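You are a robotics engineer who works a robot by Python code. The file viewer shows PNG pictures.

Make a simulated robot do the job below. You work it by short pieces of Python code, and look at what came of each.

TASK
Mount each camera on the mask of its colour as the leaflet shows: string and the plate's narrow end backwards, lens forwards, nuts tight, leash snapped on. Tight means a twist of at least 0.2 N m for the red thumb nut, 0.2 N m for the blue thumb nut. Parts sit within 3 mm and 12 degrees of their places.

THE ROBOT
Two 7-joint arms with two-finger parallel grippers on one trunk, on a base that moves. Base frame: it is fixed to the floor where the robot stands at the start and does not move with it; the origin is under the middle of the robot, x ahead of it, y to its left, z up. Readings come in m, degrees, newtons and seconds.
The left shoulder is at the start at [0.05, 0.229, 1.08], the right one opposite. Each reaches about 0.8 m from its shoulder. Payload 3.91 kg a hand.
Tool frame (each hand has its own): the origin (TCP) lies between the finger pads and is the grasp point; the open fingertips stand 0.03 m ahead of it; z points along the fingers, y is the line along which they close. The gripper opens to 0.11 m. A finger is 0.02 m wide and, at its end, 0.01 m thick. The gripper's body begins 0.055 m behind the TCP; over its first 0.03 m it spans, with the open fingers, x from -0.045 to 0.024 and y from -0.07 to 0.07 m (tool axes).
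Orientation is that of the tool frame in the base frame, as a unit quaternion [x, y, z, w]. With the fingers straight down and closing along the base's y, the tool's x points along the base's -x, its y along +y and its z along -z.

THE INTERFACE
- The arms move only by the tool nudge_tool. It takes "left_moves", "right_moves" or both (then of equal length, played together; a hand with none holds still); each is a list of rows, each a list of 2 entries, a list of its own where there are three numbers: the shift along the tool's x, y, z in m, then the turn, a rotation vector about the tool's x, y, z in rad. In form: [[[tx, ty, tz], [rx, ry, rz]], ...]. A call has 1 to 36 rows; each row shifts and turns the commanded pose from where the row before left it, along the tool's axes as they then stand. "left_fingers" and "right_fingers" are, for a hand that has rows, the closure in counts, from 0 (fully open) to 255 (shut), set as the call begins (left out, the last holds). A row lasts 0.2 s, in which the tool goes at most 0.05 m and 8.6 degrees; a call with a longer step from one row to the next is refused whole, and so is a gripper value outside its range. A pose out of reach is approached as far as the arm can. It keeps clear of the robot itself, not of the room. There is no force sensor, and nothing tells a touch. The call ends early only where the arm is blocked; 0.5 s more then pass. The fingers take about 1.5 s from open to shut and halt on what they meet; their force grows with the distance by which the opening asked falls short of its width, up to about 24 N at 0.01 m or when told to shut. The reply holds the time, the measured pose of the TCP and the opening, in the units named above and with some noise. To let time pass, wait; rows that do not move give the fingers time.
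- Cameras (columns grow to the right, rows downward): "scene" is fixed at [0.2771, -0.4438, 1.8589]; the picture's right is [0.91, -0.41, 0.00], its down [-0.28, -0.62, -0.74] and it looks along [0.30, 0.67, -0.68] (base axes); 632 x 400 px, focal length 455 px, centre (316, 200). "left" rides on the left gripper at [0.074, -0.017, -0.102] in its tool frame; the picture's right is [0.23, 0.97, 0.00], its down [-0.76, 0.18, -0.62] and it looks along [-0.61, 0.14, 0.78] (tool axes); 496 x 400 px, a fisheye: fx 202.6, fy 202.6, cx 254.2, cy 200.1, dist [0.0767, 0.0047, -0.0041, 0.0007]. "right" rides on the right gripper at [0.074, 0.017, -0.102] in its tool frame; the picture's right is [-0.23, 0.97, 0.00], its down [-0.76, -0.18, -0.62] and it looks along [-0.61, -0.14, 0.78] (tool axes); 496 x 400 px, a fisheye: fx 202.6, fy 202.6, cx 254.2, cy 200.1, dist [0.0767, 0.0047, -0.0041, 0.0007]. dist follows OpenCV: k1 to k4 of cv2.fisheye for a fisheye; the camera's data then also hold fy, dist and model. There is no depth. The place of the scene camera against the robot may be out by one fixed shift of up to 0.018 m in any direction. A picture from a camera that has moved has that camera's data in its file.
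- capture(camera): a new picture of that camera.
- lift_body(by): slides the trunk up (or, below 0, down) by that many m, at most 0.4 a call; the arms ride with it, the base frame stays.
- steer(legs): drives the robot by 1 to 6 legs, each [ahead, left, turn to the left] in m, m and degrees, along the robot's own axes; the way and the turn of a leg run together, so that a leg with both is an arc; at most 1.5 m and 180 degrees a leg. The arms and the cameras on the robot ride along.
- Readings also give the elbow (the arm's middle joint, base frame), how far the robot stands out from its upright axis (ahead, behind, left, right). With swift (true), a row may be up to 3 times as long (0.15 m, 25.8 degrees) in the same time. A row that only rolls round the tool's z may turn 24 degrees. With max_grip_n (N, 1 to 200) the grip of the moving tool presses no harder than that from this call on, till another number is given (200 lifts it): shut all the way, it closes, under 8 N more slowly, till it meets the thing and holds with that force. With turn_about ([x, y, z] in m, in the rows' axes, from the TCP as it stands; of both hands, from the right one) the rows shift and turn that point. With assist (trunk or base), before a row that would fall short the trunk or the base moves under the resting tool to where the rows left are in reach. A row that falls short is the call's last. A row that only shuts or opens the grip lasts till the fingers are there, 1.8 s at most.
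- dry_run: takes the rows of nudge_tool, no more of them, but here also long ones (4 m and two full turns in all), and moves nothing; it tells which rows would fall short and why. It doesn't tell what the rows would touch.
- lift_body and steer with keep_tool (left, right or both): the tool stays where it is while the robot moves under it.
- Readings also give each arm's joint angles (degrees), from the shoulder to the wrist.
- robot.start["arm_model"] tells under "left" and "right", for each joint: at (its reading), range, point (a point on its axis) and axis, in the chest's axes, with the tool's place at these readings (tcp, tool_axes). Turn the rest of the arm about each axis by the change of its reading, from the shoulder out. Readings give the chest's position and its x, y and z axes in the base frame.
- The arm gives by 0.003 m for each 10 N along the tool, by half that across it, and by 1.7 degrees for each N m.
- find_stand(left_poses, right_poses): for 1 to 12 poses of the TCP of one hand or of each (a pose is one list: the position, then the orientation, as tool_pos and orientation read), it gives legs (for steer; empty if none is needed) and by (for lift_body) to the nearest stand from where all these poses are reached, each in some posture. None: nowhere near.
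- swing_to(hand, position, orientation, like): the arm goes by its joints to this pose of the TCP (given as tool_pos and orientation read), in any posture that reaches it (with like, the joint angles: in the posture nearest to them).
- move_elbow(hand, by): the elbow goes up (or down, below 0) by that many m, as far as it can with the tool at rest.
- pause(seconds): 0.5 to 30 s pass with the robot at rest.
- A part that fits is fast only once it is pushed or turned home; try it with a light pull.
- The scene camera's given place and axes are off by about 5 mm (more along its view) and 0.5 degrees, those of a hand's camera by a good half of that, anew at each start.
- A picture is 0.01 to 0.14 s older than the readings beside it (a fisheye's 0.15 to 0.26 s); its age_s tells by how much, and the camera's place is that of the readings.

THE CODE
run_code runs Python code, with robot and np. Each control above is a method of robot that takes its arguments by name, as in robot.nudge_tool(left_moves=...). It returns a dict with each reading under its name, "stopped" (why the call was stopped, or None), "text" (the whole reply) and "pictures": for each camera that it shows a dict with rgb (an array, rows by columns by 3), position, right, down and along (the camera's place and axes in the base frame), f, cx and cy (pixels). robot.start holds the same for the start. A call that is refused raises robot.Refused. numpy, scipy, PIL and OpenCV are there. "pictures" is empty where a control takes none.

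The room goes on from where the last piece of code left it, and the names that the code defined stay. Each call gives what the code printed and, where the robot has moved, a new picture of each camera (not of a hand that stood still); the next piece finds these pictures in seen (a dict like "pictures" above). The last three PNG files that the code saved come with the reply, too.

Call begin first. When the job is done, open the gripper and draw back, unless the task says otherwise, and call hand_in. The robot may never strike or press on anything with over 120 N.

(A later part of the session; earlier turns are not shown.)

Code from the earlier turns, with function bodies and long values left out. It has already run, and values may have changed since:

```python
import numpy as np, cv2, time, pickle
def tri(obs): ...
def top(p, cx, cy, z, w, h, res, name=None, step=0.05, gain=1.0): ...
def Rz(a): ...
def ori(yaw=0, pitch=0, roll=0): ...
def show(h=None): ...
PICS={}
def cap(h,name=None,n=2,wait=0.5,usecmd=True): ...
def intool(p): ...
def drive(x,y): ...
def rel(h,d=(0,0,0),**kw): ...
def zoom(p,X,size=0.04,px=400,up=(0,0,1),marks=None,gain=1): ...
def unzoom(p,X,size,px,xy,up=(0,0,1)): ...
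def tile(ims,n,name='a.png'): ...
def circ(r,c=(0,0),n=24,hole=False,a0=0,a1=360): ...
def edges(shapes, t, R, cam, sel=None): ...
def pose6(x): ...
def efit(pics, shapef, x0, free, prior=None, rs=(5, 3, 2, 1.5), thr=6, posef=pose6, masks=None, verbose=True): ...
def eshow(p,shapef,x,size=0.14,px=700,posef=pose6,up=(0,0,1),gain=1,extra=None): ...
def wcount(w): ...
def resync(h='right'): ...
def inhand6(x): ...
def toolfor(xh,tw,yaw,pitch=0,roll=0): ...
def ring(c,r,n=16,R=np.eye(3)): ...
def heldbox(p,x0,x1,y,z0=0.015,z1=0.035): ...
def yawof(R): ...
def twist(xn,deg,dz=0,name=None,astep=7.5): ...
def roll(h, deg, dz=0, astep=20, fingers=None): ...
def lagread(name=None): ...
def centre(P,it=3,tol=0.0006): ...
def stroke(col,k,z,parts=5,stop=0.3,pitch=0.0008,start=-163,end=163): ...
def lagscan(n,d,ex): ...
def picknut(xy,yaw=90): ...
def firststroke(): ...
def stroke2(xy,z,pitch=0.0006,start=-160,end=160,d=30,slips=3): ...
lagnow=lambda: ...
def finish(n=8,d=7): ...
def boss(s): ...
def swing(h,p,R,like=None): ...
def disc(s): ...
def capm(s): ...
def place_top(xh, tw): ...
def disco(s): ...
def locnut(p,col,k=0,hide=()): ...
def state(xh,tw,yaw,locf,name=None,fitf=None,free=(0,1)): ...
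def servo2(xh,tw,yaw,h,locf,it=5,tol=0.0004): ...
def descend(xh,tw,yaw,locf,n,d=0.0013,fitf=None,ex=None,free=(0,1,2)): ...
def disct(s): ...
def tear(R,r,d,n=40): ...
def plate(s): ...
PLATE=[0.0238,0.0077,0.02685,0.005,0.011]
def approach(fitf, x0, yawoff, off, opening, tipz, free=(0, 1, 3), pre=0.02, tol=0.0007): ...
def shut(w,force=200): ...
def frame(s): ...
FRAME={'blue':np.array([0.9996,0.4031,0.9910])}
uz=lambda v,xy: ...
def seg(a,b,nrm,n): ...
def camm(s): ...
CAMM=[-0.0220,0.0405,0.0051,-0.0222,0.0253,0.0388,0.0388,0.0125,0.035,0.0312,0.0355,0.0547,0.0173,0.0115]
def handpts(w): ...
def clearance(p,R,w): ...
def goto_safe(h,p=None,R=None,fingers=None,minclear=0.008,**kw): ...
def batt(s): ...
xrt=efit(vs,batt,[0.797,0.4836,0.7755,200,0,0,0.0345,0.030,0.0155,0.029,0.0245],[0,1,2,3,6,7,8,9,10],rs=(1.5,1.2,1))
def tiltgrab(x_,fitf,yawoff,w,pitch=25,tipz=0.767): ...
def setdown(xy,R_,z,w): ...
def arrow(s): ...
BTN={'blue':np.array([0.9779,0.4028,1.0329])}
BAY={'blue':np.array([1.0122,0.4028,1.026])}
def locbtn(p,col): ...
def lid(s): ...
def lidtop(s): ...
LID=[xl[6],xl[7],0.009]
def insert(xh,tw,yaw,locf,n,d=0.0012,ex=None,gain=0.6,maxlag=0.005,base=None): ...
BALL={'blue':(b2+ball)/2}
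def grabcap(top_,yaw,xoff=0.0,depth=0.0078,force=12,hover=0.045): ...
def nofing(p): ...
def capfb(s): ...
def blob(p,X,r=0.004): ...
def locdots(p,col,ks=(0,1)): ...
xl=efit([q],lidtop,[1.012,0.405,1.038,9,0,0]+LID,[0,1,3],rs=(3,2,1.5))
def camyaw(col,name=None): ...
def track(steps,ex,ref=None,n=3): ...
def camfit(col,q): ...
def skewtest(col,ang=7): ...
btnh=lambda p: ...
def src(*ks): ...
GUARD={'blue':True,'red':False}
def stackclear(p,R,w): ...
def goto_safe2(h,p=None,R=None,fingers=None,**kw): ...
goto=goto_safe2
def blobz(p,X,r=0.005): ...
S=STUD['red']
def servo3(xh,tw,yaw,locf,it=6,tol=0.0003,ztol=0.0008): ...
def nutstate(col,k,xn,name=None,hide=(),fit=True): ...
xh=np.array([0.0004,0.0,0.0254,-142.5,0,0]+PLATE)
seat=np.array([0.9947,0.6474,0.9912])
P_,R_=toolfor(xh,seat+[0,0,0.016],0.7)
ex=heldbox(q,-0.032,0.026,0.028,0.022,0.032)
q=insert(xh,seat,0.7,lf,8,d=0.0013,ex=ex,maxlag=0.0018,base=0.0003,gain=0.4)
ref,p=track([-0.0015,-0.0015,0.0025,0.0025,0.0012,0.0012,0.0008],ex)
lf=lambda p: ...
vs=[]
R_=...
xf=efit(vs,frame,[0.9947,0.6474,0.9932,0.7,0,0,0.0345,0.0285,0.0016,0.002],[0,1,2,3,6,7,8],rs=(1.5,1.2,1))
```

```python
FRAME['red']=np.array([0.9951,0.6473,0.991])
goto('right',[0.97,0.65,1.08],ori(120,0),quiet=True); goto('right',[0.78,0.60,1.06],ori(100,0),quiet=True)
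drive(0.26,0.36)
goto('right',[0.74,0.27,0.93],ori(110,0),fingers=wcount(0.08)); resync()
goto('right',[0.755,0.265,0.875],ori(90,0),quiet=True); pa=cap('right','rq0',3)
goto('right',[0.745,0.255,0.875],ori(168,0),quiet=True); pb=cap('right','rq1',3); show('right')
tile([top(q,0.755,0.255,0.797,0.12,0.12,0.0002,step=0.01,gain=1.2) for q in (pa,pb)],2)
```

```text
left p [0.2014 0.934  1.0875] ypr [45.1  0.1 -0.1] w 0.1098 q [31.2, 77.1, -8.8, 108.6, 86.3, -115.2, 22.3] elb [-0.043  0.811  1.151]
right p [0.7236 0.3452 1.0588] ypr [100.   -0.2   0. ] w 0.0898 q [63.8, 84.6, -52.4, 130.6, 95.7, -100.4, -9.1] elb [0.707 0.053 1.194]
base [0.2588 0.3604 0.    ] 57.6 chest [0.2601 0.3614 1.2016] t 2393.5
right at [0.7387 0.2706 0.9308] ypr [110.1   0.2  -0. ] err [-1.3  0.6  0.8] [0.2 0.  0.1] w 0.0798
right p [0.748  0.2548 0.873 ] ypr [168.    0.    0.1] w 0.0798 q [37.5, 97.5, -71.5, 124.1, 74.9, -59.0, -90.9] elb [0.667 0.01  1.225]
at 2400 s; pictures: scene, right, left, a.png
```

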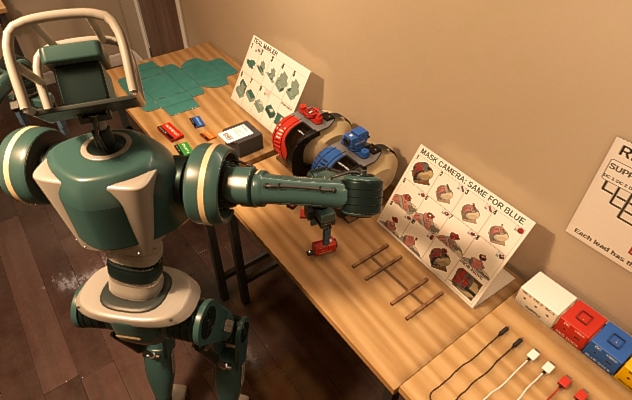

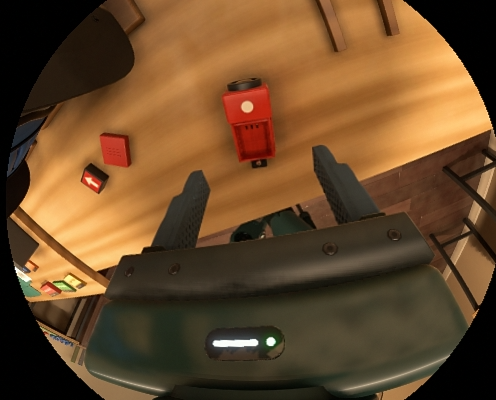

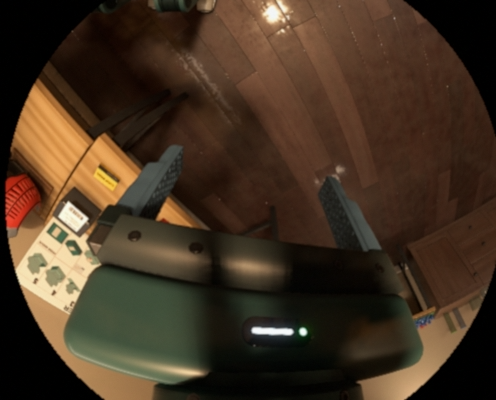

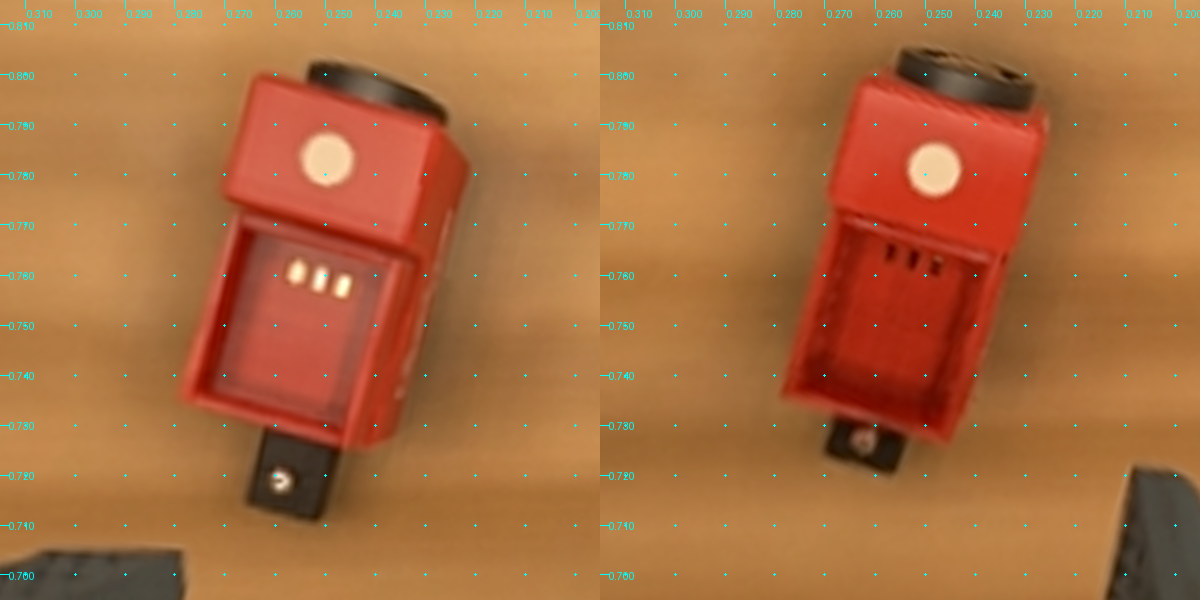

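```python
xcm=efit([pa,pb],camm,[0.7612,0.254,0.76,165.5,0,0]+CAMM,[0,1,3],rs=(4,3,2,1.5))
print([round(clearance([xcm[0],xcm[1],z],ori(xcm[3],0),0.056),4) for z in (0.803,0.83,0.86)])
xh,p=approach(camm,xcm,0,(0,0),0.056,0.773,pre=0.03); print(xh[:6])
shut(0.040); rel('right',(0,0,0.03),step=0.006,quiet=True); p=cap('right','rq4',4); t=intool(p)
xh=efit([t],camm,xh,[0,1,3],posef=inhand6,rs=(3,2,1.5))
x_=efit([t],camm,xh,[0,1,2,3,4],posef=inhand6,rs=(2,1.5))
xblue=efit([intool(PICS['q4'])],camm,xh,[0,1,2,3,4],posef=inhand6,rs=(3,2,1.5))
tile([zoom(t,[0,0,0.015],0.12,600,gain=1.3,up=(0,0,-1),marks=edges(camm(xh[6:]),*inhand6(xh),t['position'])[0])],1)
```

```text
efit [0.7609 0.2538 0.76  ] [164.18   0.     0.  ] [-22.   40.5   5.1 -22.2  25.3  38.8  38.8  12.5  35.   31.2  35.5  54.7  17.3  11.5] n [101, 108] med px 0.29
[np.float64(0.0408), np.float64(0.0418), np.float64(0.0483)]
right at [0.7635 0.2547 0.8475] ypr [164.4   0.1   0.1] err [ 2.6  0.9 -0.5] [-0.1  0.1  0.2] w 0.0559
efit [0.7614 0.2537 0.76  ] [164.06   0.     0.  ] [-22.   40.5   5.1 -22.2  25.3  38.8  38.8  12.5  35.   31.2  35.5  54.7  17.3  11.5] n [109] med px 0.23
grip point - tcp [ 1.18  0.87 -2.78] yaw err 0.4
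grip point - tcp [0.43 0.25 0.03] yaw err -0.2
[  0.0004  -0.0005   0.043  179.8202   0.       0.    ]
opening 0.0399
efit [0.0004 0.0001 0.043 ] [180.27   0.     0.  ] [-22.   40.5   5.1 -22.2  25.3  38.8  38.8  12.5  35.   31.2  35.5  54.7  17.3  11.5] n [81] med px 0.27
efit [0.0007 0.0002 0.0429] [180.34   0.35   0.  ] [-22.   40.5   5.1 -22.2  25.3  38.8  38.8  12.5  35.   31.2  35.5  54.7  17.3  11.5] n [84] med px 0.29
efit [0.0001 0.0002 0.042 ] [180.05  -0.29   0.  ] [-22.   40.5   5.1 -22.2  25.3  38.8  38.8  12.5  35.   31.2  35.5  54.7  17.3  11.5] n [79] med px 0.30
at 2411 s; pictures: scene, right, a.png
```

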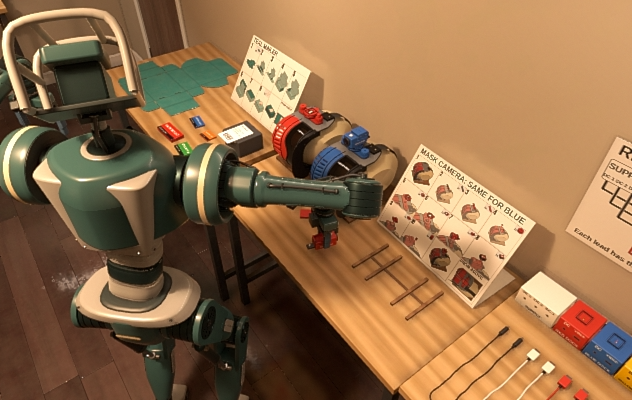

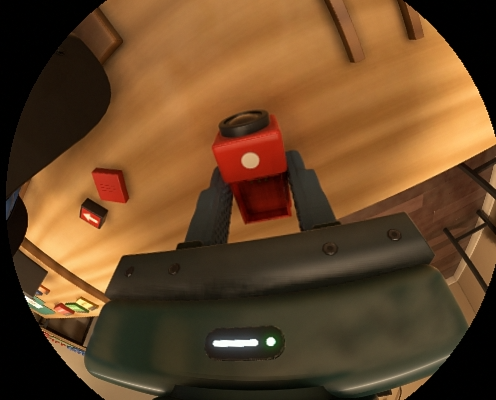

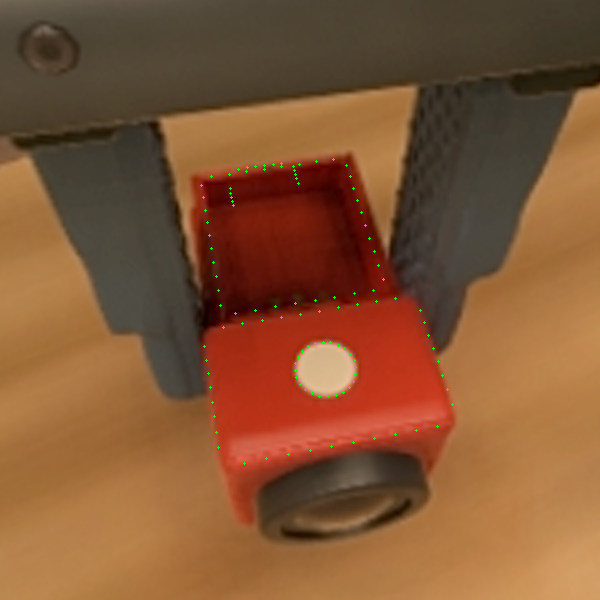

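```python
goto('right',[0.74,0.27,0.95],ori(130,0),quiet=True); goto('right',[0.73,0.32,1.09],ori(60,0),quiet=True); drive(0.315,0.615)
seat=FRAME['red'].copy(); YC=0.45
goto('right',[0.85,0.64,1.09],ori(0,0),quiet=True)
P_,R_=toolfor(xh,seat+[0,0,0.055],YC); goto('right',P_,R_); resync(); show('right')
P_,R_=toolfor(xh,seat+[0,0,0.02],YC); goto('right',P_,R_,step=0.01,quiet=True)
lf=lambda p:locnut(p,'red',1)
p=cap('right',None,3); x_=efit([intool(p)],camm,xh,[0,1,3],posef=inhand6,rs=(3,2,1.5))
q=servo2(xh,seat,YC,0.0045,lf,7,tol=0.00035)
tile([zoom(q,seat+[0,0,0.01],0.16,700,gain=1.2,marks=np.vstack([ring([*S[1][:2],0.9909],0.012,24),ring([*S[0][:2],1.0036],0.006,24)]))],1)
```

```text
left p [0.2619 1.1904 1.0863] ypr [44.7  0.1  0.1] w 0.1098 q [32.2, 76.9, -9.1, 108.4, 86.3, -115.9, 22.3] elb [0.02  1.07  1.146]
right p [0.7838 0.5697 1.0893] ypr [59.3  0.1 -0.2] w 0.0399 q [57.4, 90.4, -39.8, 130.3, 101.4, -103.2, 26.6] elb [0.741 0.28  1.208]
base [0.312  0.6174 0.    ] 56.9 chest [0.3164 0.6181 1.2003] t 2417.3
right at [0.9949 0.6462 1.089 ] ypr [0.1 0.1 0.1] err [-0.6 -1.   0. ] [ 0.1 -0.1 -0.1] w 0.0399
right p [0.9946 0.6461 1.089 ] ypr [0.1 0.1 0.1] w 0.0399 q [79.1, 59.3, -57.1, 73.4, 77.3, -110.5, 54.6] elb [0.815 0.426 1.176]
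efit [0.0003 0.0001 0.043 ] [180.28   0.     0.  ] [-22.   40.5   5.1 -22.2  25.3  38.8  38.8  12.5  35.   31.2  35.5  54.7  17.3  11.5] n [78] med px 0.22
part - seat mm [ 0.66 -0.51 20.3 ] yaw -0.1 loc-cmd [ 0.6 -0.6  0.3] w 0.0399 
part - seat mm [-0.21  0.1   4.45] yaw -0.1 loc-cmd [ 0.6 -0.3  0.2] w 0.0399
at 2426 s; pictures: scene, right, left, a.png
```

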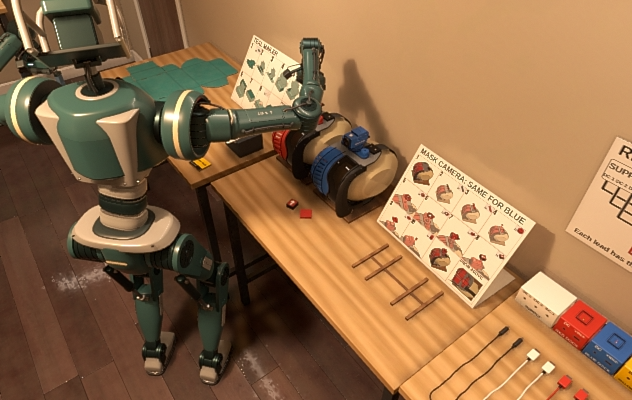

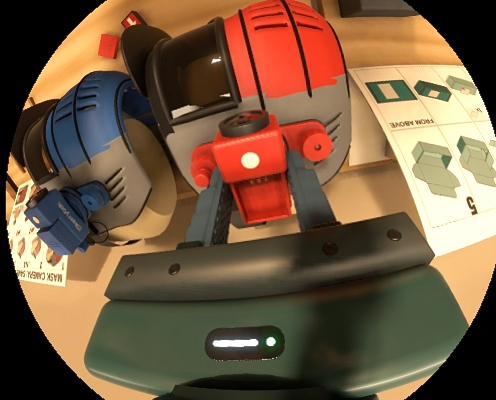

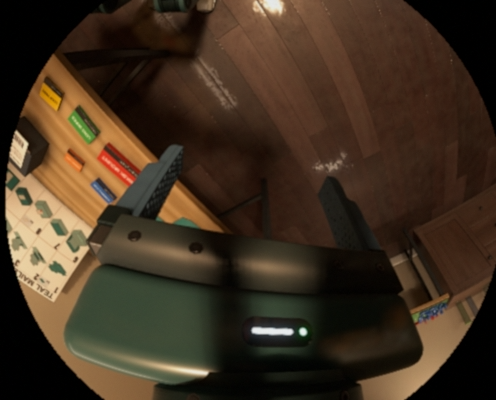

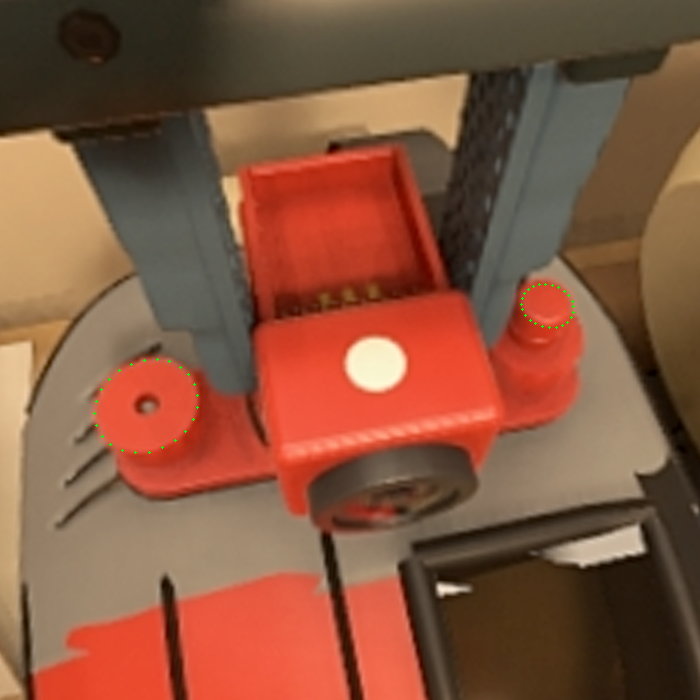

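```python
ex=heldbox(q,-0.056,0.043,0.022,0.0,0.043)
q=insert(xh,seat,YC,lf,6,d=0.0012,ex=ex,maxlag=0.0018,base=0.0003,gain=0.4)
```

```text
part - seat mm [-0.18  0.04  4.55] yaw -0.1 loc-cmd [ 0.6 -0.4  0.4] w 0.0399 
part - seat mm [0.31 0.28 2.16] yaw -0.1 loc-cmd [ 1.1 -0.1 -0.8] w 0.0399 
      moved [ 0.3  -0.03 -1.57] [0.07 0.07 0.02]
part - seat mm [-0.46 -0.42  1.09] yaw -0.1 loc-cmd [ 0.4 -0.7 -0.7] w 0.0399 
      moved [-0.45 -0.49 -1.6 ] [0.06 0.01 0.01]
part - seat mm [-0.99 -0.09  1.51] yaw -0.1 loc-cmd [-0.4 -0.5  0.9] w 0.0399 
      moved [-0.42  0.4  -0.11] [ 0.01 -0.14 -0.01]
part - seat mm [-0.28  0.14  1.34] yaw -0.1 loc-cmd [-0.1 -0.3  1.9] w 0.0399 
      moved [0.42 0.05 0.2 ] [ 0.07 -0.06  0.03]
part - seat mm [-0.2   0.11  1.33] yaw -0.1 loc-cmd [-0.  -0.2  3.1] w 0.0399 
      moved [0.05 0.02 0.09] [-0.05  0.1  -0.01]
resists
at 2432 s; pictures: scene, right
```

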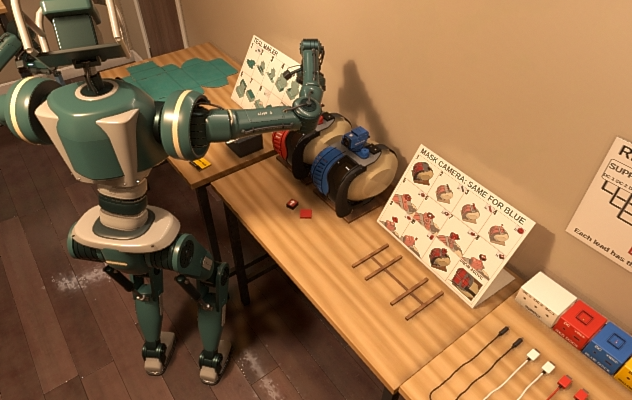

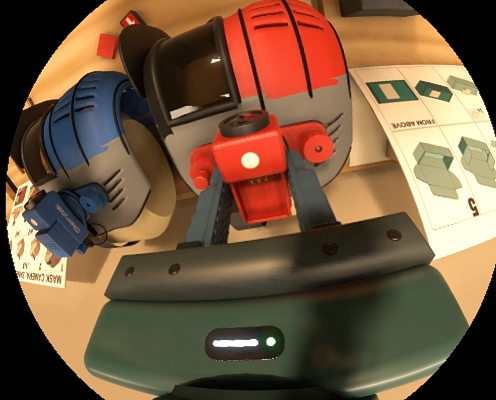

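```python
ref,p=track([-0.0015,-0.0015,0.003,0.003,0.001,0.001,0.0008],ex)
x_=efit([intool(p)],camm,xh,[0,1,2,3,4],posef=inhand6,rs=(2,1.5))
```

```text
cmd [ 0.   0.  -1.5] moved [-0.2  -0.09 -0.08] turn [ 0.12 -0.22 -0.01] read-cmd [0.1 0.1 4.4] w 0.0399
cmd [ 0.  0. -3.] moved [-0.27 -0.13 -0.02] turn [ 0.15 -0.26 -0.01] read-cmd [0.  0.1 6. ] w 0.0399
cmd [ 0.  0. -0.] moved [-0.12 -0.03 -0.1 ] turn [ 0.06 -0.13  0.01] read-cmd [0.1 0.2 2.9] w 0.0399
cmd [0. 0. 3.] moved [-0.01 -0.06 -0.01] turn [0.1  0.05 0.04] read-cmd [0.2 0.3 0.2] w 0.0399
cmd [0. 0. 4.] moved [-0.03 -0.06 -0.01] turn [0.07 0.01 0.01] read-cmd [ 0.1  0.3 -0.8] w 0.0399
cmd [0. 0. 5.] moved [0.03 0.02 0.03] turn [0.01 0.09 0.  ] read-cmd [-0.2  0.2 -2.1] w 0.0399
cmd [0.  0.  5.8] moved [ 0.01 -0.03  0.01] turn [0.06 0.06 0.01] read-cmd [-0.2  0.2 -2.9] w 0.0399
efit [0.001  0.0003 0.0416] [180.25   0.03   0.  ] [-22.   40.5   5.1 -22.2  25.3  38.8  38.8  12.5  35.   31.2  35.5  54.7  17.3  11.5] n [78] med px 0.25
at 2440 s; pictures: scene
```

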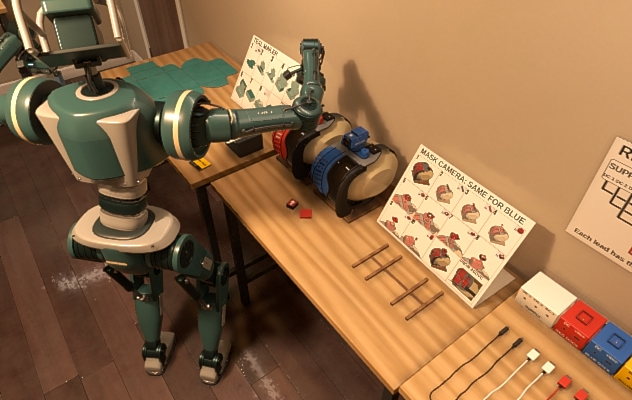

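```python
rel('right',(0,0,-0.003),quiet=True); goto('right',fingers=wcount(0.048),hold=4,quiet=True)
rel('right',(0,0,0.055),step=0.008,quiet=True); resync(); lf=lambda p:locdots(p,'red')
vs=[]
for t_,R_ in (([1.03,0.635,1.085],ori(0,0)),([1.015,0.645,1.085],ori(90,0)),([0.995,0.655,1.085],ori(175,0)),([1.015,0.645,1.085],ori(-75,0))):
    goto('right',t_,R_,fingers=wcount(0.09),quiet=True); vs.append(cap('right','rcc%d'%len(vs),3))
for i in (1,2): 
    q=lf(vs[i]); print((q['tool'][0]-vs[i]['tool'][0])*1000); vs[i]=q
for i in (0,3): 
    q=locnut(vs[i],'red',1); print((q['tool'][0]-vs[i]['tool'][0])*1000); vs[i]=q
xcb=efit(vs,camm,[*seat,0.45,0,0]+CAMM,[0,1,2,3,4,5],rs=(3,2,1.5))
xbt_=efit(vs,lambda s:[(*circ(0.00503,n=32),None,0)],[seat[0]-0.0217,seat[1],1.0329,0,0,0],[0,1,2],rs=(3,2,1.5))
sx=seat+Rz(xcb[3])@np.array([0.0469,0,0.0157])
tile([zoom(q,xcb[:3]+[0.01,0,0.025],0.12,450,gain=1.2,marks=np.vstack([edges(camm(xcb[6:]),*pose6(xcb),q['position'])[0],sx])) for q in vs],4)
tile([zoom(q,sx,0.025,300,gain=1.3,marks=sx) for q in vs],4,'b.png'); print(sx)
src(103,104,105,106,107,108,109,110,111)
```

```text
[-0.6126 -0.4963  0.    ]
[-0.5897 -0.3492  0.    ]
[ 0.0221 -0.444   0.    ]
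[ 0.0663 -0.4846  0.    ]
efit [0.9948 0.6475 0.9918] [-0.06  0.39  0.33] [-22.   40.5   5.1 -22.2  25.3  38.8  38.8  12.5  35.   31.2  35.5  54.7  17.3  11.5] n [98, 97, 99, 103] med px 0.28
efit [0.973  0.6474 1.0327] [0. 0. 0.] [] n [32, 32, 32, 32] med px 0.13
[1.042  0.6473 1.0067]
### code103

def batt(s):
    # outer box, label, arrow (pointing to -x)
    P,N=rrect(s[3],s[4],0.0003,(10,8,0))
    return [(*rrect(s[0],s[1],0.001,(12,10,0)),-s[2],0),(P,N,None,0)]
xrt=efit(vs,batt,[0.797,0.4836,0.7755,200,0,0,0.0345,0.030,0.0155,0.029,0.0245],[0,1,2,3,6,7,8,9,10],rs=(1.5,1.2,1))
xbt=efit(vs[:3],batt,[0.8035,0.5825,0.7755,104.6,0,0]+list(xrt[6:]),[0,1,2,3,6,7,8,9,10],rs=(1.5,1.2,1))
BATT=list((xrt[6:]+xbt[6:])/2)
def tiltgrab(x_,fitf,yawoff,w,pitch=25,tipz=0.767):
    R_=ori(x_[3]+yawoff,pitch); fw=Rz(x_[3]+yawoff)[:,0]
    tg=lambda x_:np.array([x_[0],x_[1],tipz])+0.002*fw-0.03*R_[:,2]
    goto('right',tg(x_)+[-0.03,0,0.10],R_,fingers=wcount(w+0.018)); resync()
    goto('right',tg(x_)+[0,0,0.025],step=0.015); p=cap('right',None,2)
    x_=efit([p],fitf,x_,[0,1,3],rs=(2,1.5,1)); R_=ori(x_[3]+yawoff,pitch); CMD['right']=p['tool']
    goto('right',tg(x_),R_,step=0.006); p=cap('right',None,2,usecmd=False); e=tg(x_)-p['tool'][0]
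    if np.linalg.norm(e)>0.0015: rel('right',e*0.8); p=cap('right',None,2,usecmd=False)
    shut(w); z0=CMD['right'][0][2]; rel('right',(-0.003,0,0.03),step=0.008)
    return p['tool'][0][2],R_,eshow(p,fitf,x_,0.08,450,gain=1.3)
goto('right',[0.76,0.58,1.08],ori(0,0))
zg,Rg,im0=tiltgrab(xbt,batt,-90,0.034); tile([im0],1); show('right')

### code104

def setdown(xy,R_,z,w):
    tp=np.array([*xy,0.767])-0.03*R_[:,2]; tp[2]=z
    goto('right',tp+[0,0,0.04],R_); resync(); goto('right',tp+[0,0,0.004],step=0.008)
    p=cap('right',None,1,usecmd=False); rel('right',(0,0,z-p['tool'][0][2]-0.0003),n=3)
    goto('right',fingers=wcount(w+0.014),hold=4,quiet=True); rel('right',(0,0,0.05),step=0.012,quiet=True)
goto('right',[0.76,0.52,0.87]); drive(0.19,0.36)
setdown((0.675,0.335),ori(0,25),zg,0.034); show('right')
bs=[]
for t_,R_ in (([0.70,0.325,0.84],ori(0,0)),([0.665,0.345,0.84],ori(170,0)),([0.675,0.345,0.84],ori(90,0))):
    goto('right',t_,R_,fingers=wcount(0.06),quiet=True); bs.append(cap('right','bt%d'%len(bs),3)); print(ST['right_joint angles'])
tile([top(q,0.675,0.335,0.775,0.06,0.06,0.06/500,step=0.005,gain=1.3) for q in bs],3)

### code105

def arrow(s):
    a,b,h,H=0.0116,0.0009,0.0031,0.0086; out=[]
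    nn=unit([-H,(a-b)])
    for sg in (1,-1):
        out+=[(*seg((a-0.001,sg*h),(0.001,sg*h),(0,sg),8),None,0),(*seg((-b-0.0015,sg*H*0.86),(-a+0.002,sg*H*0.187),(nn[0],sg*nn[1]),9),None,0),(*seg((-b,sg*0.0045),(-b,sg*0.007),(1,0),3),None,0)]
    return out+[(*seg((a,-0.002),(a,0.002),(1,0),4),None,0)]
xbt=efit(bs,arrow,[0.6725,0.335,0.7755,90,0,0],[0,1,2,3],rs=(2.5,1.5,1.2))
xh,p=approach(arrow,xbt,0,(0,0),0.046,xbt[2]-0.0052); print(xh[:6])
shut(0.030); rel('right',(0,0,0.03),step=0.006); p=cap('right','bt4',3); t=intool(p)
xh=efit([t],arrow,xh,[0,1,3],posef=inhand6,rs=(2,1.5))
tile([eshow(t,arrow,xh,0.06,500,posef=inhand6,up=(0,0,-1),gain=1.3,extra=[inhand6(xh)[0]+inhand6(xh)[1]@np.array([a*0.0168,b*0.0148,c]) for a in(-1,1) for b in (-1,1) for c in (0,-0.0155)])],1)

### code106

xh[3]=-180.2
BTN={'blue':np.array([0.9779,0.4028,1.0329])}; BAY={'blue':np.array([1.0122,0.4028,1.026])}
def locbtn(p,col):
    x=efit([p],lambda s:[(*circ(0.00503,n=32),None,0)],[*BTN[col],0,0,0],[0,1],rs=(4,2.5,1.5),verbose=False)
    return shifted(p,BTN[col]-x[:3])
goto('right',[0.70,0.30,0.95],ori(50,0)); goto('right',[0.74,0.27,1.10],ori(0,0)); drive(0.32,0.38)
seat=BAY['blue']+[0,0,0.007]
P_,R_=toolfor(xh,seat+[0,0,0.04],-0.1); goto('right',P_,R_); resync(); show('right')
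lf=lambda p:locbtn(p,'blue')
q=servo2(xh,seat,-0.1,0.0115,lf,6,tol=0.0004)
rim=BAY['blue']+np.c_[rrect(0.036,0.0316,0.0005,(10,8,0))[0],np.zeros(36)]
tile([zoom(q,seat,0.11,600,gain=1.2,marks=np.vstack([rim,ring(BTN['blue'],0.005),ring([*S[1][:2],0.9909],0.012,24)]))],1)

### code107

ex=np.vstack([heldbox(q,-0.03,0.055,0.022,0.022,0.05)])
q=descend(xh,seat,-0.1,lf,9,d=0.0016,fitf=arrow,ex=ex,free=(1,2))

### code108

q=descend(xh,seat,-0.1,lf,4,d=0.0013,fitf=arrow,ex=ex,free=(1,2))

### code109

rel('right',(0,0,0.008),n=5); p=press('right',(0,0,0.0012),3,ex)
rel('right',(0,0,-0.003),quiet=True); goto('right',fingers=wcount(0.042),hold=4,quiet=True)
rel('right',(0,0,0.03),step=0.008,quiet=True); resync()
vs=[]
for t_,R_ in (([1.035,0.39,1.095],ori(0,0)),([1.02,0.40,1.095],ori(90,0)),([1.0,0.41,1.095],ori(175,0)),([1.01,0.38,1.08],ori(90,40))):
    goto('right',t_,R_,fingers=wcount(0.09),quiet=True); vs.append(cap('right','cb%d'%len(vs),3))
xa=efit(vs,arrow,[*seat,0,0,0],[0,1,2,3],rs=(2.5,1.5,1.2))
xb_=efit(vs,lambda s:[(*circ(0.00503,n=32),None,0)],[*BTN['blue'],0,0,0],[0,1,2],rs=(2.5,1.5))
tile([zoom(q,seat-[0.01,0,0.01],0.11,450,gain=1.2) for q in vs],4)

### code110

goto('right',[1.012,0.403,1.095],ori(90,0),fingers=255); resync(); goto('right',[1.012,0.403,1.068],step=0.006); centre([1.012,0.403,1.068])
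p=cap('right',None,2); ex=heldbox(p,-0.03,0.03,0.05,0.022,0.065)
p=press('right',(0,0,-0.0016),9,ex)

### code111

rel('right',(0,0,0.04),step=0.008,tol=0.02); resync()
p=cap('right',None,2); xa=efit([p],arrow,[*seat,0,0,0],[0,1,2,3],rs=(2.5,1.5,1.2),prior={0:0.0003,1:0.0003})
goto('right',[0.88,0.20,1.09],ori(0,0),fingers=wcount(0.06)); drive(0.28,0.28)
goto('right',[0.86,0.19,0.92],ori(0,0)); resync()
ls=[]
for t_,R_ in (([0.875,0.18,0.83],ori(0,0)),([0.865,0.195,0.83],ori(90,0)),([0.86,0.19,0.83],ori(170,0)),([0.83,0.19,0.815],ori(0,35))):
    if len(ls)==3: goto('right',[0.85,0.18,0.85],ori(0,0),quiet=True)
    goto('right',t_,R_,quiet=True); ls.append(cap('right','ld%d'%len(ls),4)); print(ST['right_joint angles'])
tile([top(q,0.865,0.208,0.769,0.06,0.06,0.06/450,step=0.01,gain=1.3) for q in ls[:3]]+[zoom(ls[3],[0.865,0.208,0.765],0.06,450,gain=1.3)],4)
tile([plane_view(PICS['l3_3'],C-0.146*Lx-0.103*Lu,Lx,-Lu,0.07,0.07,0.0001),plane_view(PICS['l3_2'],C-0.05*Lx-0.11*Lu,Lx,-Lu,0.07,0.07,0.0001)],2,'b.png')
at 2460 s; pictures: scene, right, a.png, b.png
```

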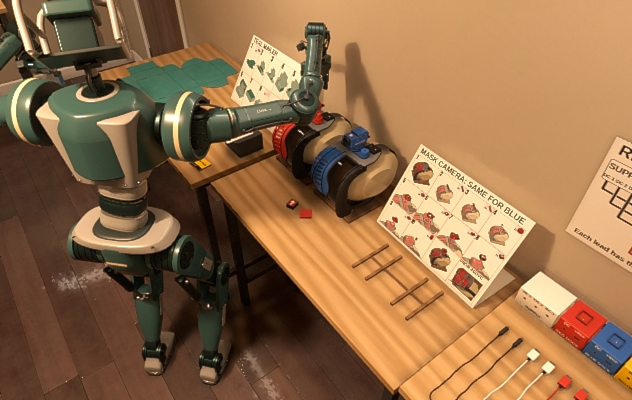

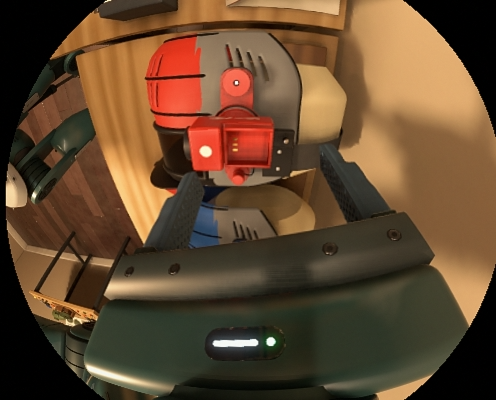

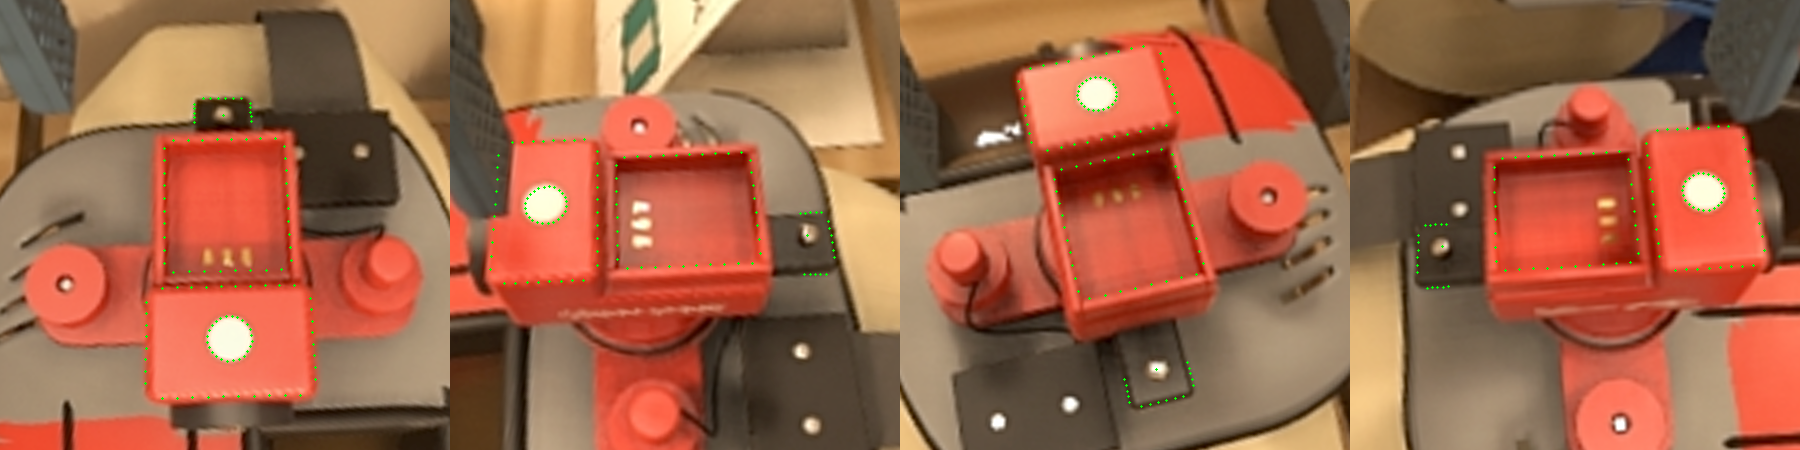

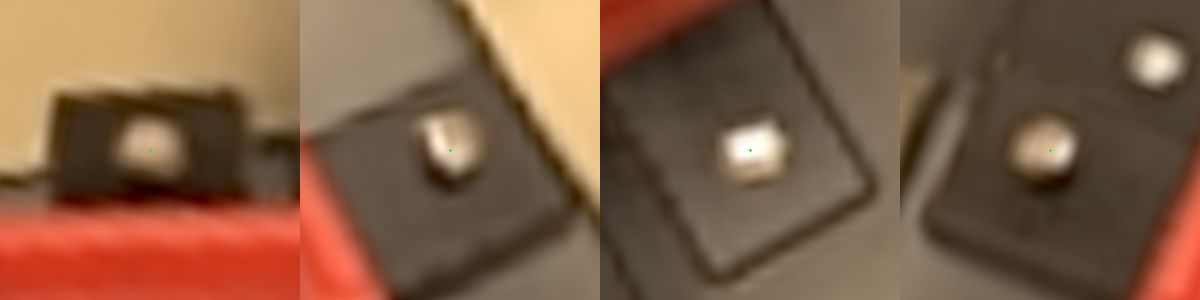

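```python
ball,e=tri([(q,unzoom(q,sx,0.025,300,xy)) for q,xy in zip(vs,((150,146),(151,142),(152,150),(145,148)))]); print('ball',ball,e)
BTN['red']=np.array([0.973,0.6474,1.0328]); BAY['red']=np.array([1.0073,0.6474,1.026]); BALL['red']=ball
xcb2=efit(vs,camm,[0.9947,0.6474,0.9918,0.0,0,0]+CAMM,[1,3]+list(range(6,20)),rs=(2,1.5,1.2))
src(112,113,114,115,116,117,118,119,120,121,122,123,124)
```

```text
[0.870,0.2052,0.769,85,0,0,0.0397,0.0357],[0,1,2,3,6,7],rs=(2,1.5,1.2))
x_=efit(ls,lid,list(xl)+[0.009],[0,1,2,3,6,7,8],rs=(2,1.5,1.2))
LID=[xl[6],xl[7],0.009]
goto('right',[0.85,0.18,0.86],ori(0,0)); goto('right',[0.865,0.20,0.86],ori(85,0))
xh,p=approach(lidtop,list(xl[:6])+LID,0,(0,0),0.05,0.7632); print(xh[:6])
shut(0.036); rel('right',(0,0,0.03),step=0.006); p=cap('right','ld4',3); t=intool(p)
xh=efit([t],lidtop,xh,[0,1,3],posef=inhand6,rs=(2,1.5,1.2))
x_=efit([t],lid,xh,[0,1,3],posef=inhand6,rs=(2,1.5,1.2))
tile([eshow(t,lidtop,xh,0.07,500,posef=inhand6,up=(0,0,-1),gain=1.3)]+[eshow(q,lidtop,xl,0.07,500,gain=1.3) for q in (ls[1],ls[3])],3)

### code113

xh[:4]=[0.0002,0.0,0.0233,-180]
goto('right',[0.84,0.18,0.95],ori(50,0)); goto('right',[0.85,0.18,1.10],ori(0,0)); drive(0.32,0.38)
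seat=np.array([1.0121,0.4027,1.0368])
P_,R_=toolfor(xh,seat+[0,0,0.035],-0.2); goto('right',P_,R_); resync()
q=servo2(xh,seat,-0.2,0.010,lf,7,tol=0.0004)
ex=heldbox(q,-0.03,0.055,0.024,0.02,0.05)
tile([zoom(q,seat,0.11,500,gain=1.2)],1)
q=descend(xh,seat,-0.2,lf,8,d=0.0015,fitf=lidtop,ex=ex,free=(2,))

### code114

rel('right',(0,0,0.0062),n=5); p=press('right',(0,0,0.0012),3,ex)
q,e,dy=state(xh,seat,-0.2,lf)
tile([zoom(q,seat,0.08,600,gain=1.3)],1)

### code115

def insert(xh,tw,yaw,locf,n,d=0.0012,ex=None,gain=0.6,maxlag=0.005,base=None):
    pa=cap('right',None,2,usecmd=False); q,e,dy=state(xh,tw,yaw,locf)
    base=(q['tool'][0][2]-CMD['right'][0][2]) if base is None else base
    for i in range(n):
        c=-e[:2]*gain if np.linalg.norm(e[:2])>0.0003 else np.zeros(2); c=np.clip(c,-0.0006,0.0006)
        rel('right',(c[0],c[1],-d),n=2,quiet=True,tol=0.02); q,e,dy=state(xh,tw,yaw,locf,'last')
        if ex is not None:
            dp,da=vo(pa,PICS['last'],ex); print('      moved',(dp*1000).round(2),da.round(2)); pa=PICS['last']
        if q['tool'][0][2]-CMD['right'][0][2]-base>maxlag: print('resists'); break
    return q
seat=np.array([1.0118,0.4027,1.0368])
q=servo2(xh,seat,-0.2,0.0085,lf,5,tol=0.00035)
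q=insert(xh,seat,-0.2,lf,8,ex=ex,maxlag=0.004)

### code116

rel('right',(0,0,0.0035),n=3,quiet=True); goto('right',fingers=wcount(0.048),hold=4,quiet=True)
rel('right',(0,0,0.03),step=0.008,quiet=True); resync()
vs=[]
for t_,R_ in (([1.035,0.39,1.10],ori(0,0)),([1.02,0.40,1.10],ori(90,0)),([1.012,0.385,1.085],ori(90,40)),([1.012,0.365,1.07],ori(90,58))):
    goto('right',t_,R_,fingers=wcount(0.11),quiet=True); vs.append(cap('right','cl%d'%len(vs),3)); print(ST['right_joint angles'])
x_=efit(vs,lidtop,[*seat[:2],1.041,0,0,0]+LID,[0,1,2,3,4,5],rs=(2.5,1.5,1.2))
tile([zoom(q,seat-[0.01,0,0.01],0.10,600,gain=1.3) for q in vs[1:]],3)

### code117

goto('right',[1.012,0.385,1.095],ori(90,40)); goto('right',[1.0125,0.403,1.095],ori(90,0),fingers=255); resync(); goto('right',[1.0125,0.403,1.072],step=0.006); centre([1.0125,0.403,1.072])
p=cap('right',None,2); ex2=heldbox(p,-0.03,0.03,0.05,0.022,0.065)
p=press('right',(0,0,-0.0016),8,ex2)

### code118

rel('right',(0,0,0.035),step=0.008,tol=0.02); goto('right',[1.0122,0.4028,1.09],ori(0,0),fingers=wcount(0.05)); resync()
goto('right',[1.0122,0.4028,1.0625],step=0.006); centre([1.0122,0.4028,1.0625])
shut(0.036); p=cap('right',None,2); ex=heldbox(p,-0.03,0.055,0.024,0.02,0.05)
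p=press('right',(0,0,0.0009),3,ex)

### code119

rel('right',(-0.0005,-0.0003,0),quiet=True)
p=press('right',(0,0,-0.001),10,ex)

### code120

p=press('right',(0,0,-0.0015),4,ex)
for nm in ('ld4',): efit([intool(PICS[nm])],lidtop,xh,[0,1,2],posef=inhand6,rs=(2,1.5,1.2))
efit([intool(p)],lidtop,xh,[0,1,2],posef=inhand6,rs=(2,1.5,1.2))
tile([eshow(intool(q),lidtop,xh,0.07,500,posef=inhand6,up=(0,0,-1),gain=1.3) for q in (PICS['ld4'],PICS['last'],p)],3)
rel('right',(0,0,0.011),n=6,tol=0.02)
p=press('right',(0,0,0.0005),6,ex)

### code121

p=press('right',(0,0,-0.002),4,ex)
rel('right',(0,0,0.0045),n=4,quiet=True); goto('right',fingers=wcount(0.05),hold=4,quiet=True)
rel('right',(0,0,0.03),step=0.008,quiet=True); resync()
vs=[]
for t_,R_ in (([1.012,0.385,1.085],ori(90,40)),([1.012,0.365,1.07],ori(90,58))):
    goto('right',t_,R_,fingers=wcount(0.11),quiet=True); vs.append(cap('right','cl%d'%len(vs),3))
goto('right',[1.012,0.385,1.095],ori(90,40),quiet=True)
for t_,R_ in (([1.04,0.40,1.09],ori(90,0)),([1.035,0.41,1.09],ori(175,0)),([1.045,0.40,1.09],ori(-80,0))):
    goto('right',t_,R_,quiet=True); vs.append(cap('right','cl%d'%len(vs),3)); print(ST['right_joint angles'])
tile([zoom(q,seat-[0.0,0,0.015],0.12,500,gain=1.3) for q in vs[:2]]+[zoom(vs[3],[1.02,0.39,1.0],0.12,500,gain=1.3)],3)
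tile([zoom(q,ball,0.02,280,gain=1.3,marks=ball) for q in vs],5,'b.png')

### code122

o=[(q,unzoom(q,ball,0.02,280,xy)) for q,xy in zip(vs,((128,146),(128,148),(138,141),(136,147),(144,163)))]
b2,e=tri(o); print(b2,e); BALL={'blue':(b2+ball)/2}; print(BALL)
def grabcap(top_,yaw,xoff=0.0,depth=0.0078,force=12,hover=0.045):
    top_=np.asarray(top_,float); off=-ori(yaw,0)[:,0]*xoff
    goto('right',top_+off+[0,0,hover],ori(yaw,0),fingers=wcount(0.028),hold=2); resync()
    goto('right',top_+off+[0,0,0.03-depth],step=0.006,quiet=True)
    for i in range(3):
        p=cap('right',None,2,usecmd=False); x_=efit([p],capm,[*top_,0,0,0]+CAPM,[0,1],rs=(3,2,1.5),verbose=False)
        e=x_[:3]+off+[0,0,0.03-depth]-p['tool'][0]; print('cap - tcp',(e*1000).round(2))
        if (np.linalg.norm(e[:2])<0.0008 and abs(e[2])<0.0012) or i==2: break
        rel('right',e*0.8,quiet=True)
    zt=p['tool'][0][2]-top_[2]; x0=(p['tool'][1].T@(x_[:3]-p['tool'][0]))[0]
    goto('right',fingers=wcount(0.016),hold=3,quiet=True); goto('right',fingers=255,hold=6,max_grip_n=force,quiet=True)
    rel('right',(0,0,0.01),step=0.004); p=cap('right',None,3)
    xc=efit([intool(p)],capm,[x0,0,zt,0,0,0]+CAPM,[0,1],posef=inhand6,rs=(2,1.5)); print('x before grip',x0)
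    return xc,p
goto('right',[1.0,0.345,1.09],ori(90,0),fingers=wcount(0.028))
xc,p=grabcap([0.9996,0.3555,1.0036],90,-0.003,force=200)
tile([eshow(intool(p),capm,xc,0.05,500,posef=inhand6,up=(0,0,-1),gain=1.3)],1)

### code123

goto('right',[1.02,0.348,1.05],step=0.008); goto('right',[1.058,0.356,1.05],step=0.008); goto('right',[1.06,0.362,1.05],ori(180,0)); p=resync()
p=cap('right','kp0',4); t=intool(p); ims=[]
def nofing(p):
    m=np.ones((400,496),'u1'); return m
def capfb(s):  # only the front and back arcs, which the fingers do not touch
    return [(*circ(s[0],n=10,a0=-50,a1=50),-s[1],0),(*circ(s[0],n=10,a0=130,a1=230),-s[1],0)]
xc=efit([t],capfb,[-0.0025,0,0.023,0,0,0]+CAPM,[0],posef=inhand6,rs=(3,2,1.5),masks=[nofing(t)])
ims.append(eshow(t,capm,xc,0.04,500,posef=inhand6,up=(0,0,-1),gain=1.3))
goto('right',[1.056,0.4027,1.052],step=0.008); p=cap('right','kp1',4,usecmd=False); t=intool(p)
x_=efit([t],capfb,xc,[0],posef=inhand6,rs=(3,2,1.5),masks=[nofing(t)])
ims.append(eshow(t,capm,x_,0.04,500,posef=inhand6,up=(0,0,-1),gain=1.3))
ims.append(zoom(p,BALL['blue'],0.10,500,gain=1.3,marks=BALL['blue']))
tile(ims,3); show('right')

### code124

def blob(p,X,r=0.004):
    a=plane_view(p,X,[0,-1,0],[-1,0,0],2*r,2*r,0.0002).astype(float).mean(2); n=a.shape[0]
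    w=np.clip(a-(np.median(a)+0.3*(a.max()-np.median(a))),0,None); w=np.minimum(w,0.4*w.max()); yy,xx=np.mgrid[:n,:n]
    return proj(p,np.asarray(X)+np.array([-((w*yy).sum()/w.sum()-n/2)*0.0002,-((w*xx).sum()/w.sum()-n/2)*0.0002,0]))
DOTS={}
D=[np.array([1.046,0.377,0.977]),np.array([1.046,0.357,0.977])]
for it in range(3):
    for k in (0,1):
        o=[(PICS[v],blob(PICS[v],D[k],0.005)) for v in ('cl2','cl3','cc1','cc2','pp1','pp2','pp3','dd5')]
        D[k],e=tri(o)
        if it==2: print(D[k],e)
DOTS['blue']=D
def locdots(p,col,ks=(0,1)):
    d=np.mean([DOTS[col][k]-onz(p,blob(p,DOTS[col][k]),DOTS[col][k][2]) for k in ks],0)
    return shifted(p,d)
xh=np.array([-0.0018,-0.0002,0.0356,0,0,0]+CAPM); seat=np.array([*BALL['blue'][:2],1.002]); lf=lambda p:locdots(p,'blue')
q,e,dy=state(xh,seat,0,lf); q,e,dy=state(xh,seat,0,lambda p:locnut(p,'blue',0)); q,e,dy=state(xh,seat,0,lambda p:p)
at 2460 s; pictures: none, as the robot has not moved
```

```python
print(ball, xcb2[:4])
goto('right',[1.0,0.645,1.10],ori(0,0),quiet=True); GUARD['red']=True
goto('right',[0.78,0.60,1.08],ori(0,0),quiet=True); drive(0.26,0.52)
goto('right',[0.76,0.46,0.93],ori(0,15),fingers=wcount(0.07)); resync()
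goto('right',[0.775,0.465,0.86],ori(0,20),quiet=True); pa=cap('right','rb0',4)
goto('right',[0.775,0.43,0.86],ori(-20,20),quiet=True); pb=cap('right','rb1',4); show('right')
xrt=efit([pa,pb],arrow,[0.7966,0.4836,0.7759,200,0,0],[0,1,3],rs=(4,2.5,1.5,1.2))
xl=efit([pa,pb],lidtop,[0.8085,0.418,0.7696,142,0,0]+LID,[0,1,3],rs=(4,3,2,1.5,1.2))
for nm,x_,yo in (('batt',xrt,-180),('lid',xl,-180),('lid',xl,-90)):
    for pit in (15,25,32):
        R_=ori(x_[3]+yo,pit); print(nm,yo,pit,[round(clearance(np.array([x_[0],x_[1],0.767+dz])-0.03*R_[:,2],R_,0.056),4) for dz in (0,0.03)])
tile([eshow(q,f,x_,0.07,400,gain=1.3) for f,x_ in ((arrow,xrt),(lidtop,xl)) for q in (pa,pb)],4)
```

```text
[1.0422 0.6474 1.0073] [0.9947 0.6474 0.9918 0.1522]
Traceback (most recent call last):
  File "code230", line 3, in <module>
    goto('right',[0.78,0.60,1.08],ori(0,0),quiet=True); drive(0.26,0.52)
    ~~~~^^^^^^^^^^^^^^^^^^^^^^^^^^^^^^^^^^^^^^^^^^^^^^
  File "code174", line 15, in goto_safe2
    if c<0.015: raise Short('not moved: clearance to a finished camera %.3f'%c)
                ^^^^^^^^^^^^^^^^^^^^^^^^^^^^^^^^^^^^^^^^^^^^^^^^^^^^^^^^^^^^^^^
Short: not moved: clearance to a finished camera 0.011
at 2463 s; pictures: scene, right
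```

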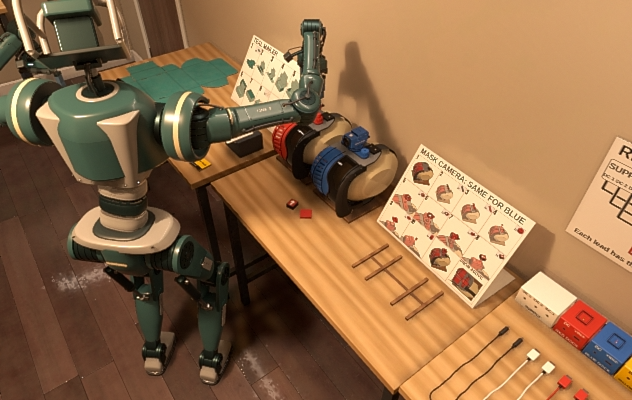

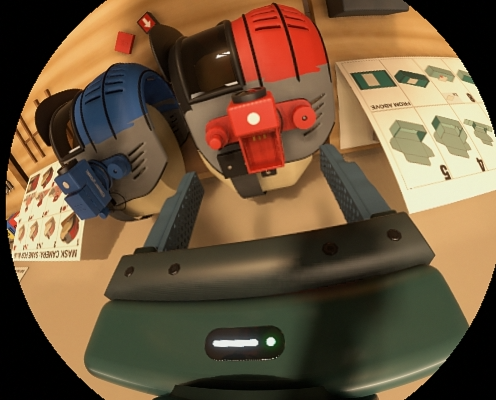

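```python
goto('right',[0.98,0.645,1.12],ori(0,0),quiet=True); goto('right',[0.78,0.60,1.10],ori(0,0),quiet=True); drive(0.26,0.52)
goto('right',[0.76,0.46,0.93],ori(0,15),fingers=wcount(0.07)); resync()
goto('right',[0.775,0.465,0.86],ori(0,20),quiet=True); pa=cap('right','rb0',4)
goto('right',[0.775,0.43,0.86],ori(-20,20),quiet=True); pb=cap('right','rb1',4); show('right')
xrt=efit([pa,pb],arrow,[0.7966,0.4836,0.7759,200,0,0],[0,1,3],rs=(4,2.5,1.5,1.2))
xl=efit([pa,pb],lidtop,[0.8085,0.418,0.7696,142,0,0]+LID,[0,1,3],rs=(4,3,2,1.5,1.2))
for nm,x_,yo in (('batt',xrt,-180),('lid',xl,-180),('lid',xl,-90)):
    for pit in (15,25,32):
        R_=ori(x_[3]+yo,pit); print(nm,yo,pit,[round(clearance(np.array([x_[0],x_[1],0.767+dz])-0.03*R_[:,2],R_,0.056),4) for dz in (0,0.03)])
tile([eshow(q,f,x_,0.07,400,gain=1.3) for f,x_ in ((arrow,xrt),(lidtop,xl)) for q in (pa,pb)],4)
```

```text
left p [0.2107 1.0933 1.0878] ypr [44.7  0.1  0.1] w 0.1098 q [33.1, 77.7, -10.5, 108.4, 87.0, -115.1, 22.4] elb [-0.034  0.972  1.151]
right p [0.7285 0.5006 1.0963] ypr [ 0.2  0.5 -0. ] w 0.0903 q [79.4, 82.9, -59.7, 128.4, 101.2, -106.3, 91.2] elb [0.715 0.215 1.196]
base [0.2633 0.5195 0.    ] 56.8 chest [0.2647 0.5203 1.1988] t 2467.3
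right at [0.7603 0.4613 0.9298] ypr [ 0.2 14.8 -0.2] err [ 0.3  1.3 -0.2] [-0.2  0.2  0.2] w 0.0703
right p [0.776  0.4306 0.8584] ypr [-20.1  20.    0.4] w 0.0703 q [47.0, 88.4, -82.8, 127.5, 45.3, -70.9, 117.6] elb [0.694 0.185 1.178]
efit [0.7975 0.4843 0.7759] [200.06   0.     0.  ] [] n [44, 44] med px 0.35
efit [0.8095 0.419  0.7696] [141.73   0.     0.  ] [40.4  35.63  9.  ] n [44, 43] med px 0.20
batt -180 15 [np.float64(0.0229), np.float64(0.0257)]
batt -180 25 [np.float64(0.0384), np.float64(0.0414)]
batt -180 32 [np.float64(0.0494), np.float64(0.0521)]
lid -180 15 [np.float64(-0.0023), np.float64(0.0014)]
lid -180 25 [np.float64(0.0106), np.float64(0.0145)]
lid -180 32 [np.float64(0.0198), np.float64(0.0233)]
lid -90 15 [np.float64(-0.0087), np.float64(-0.0047)]
lid -90 25 [np.float64(0.0015), np.float64(0.0058)]
lid -90 32 [np.float64(0.0109), np.float64(0.0143)]
at 2473 s; pictures: scene, right, left, a.png
```

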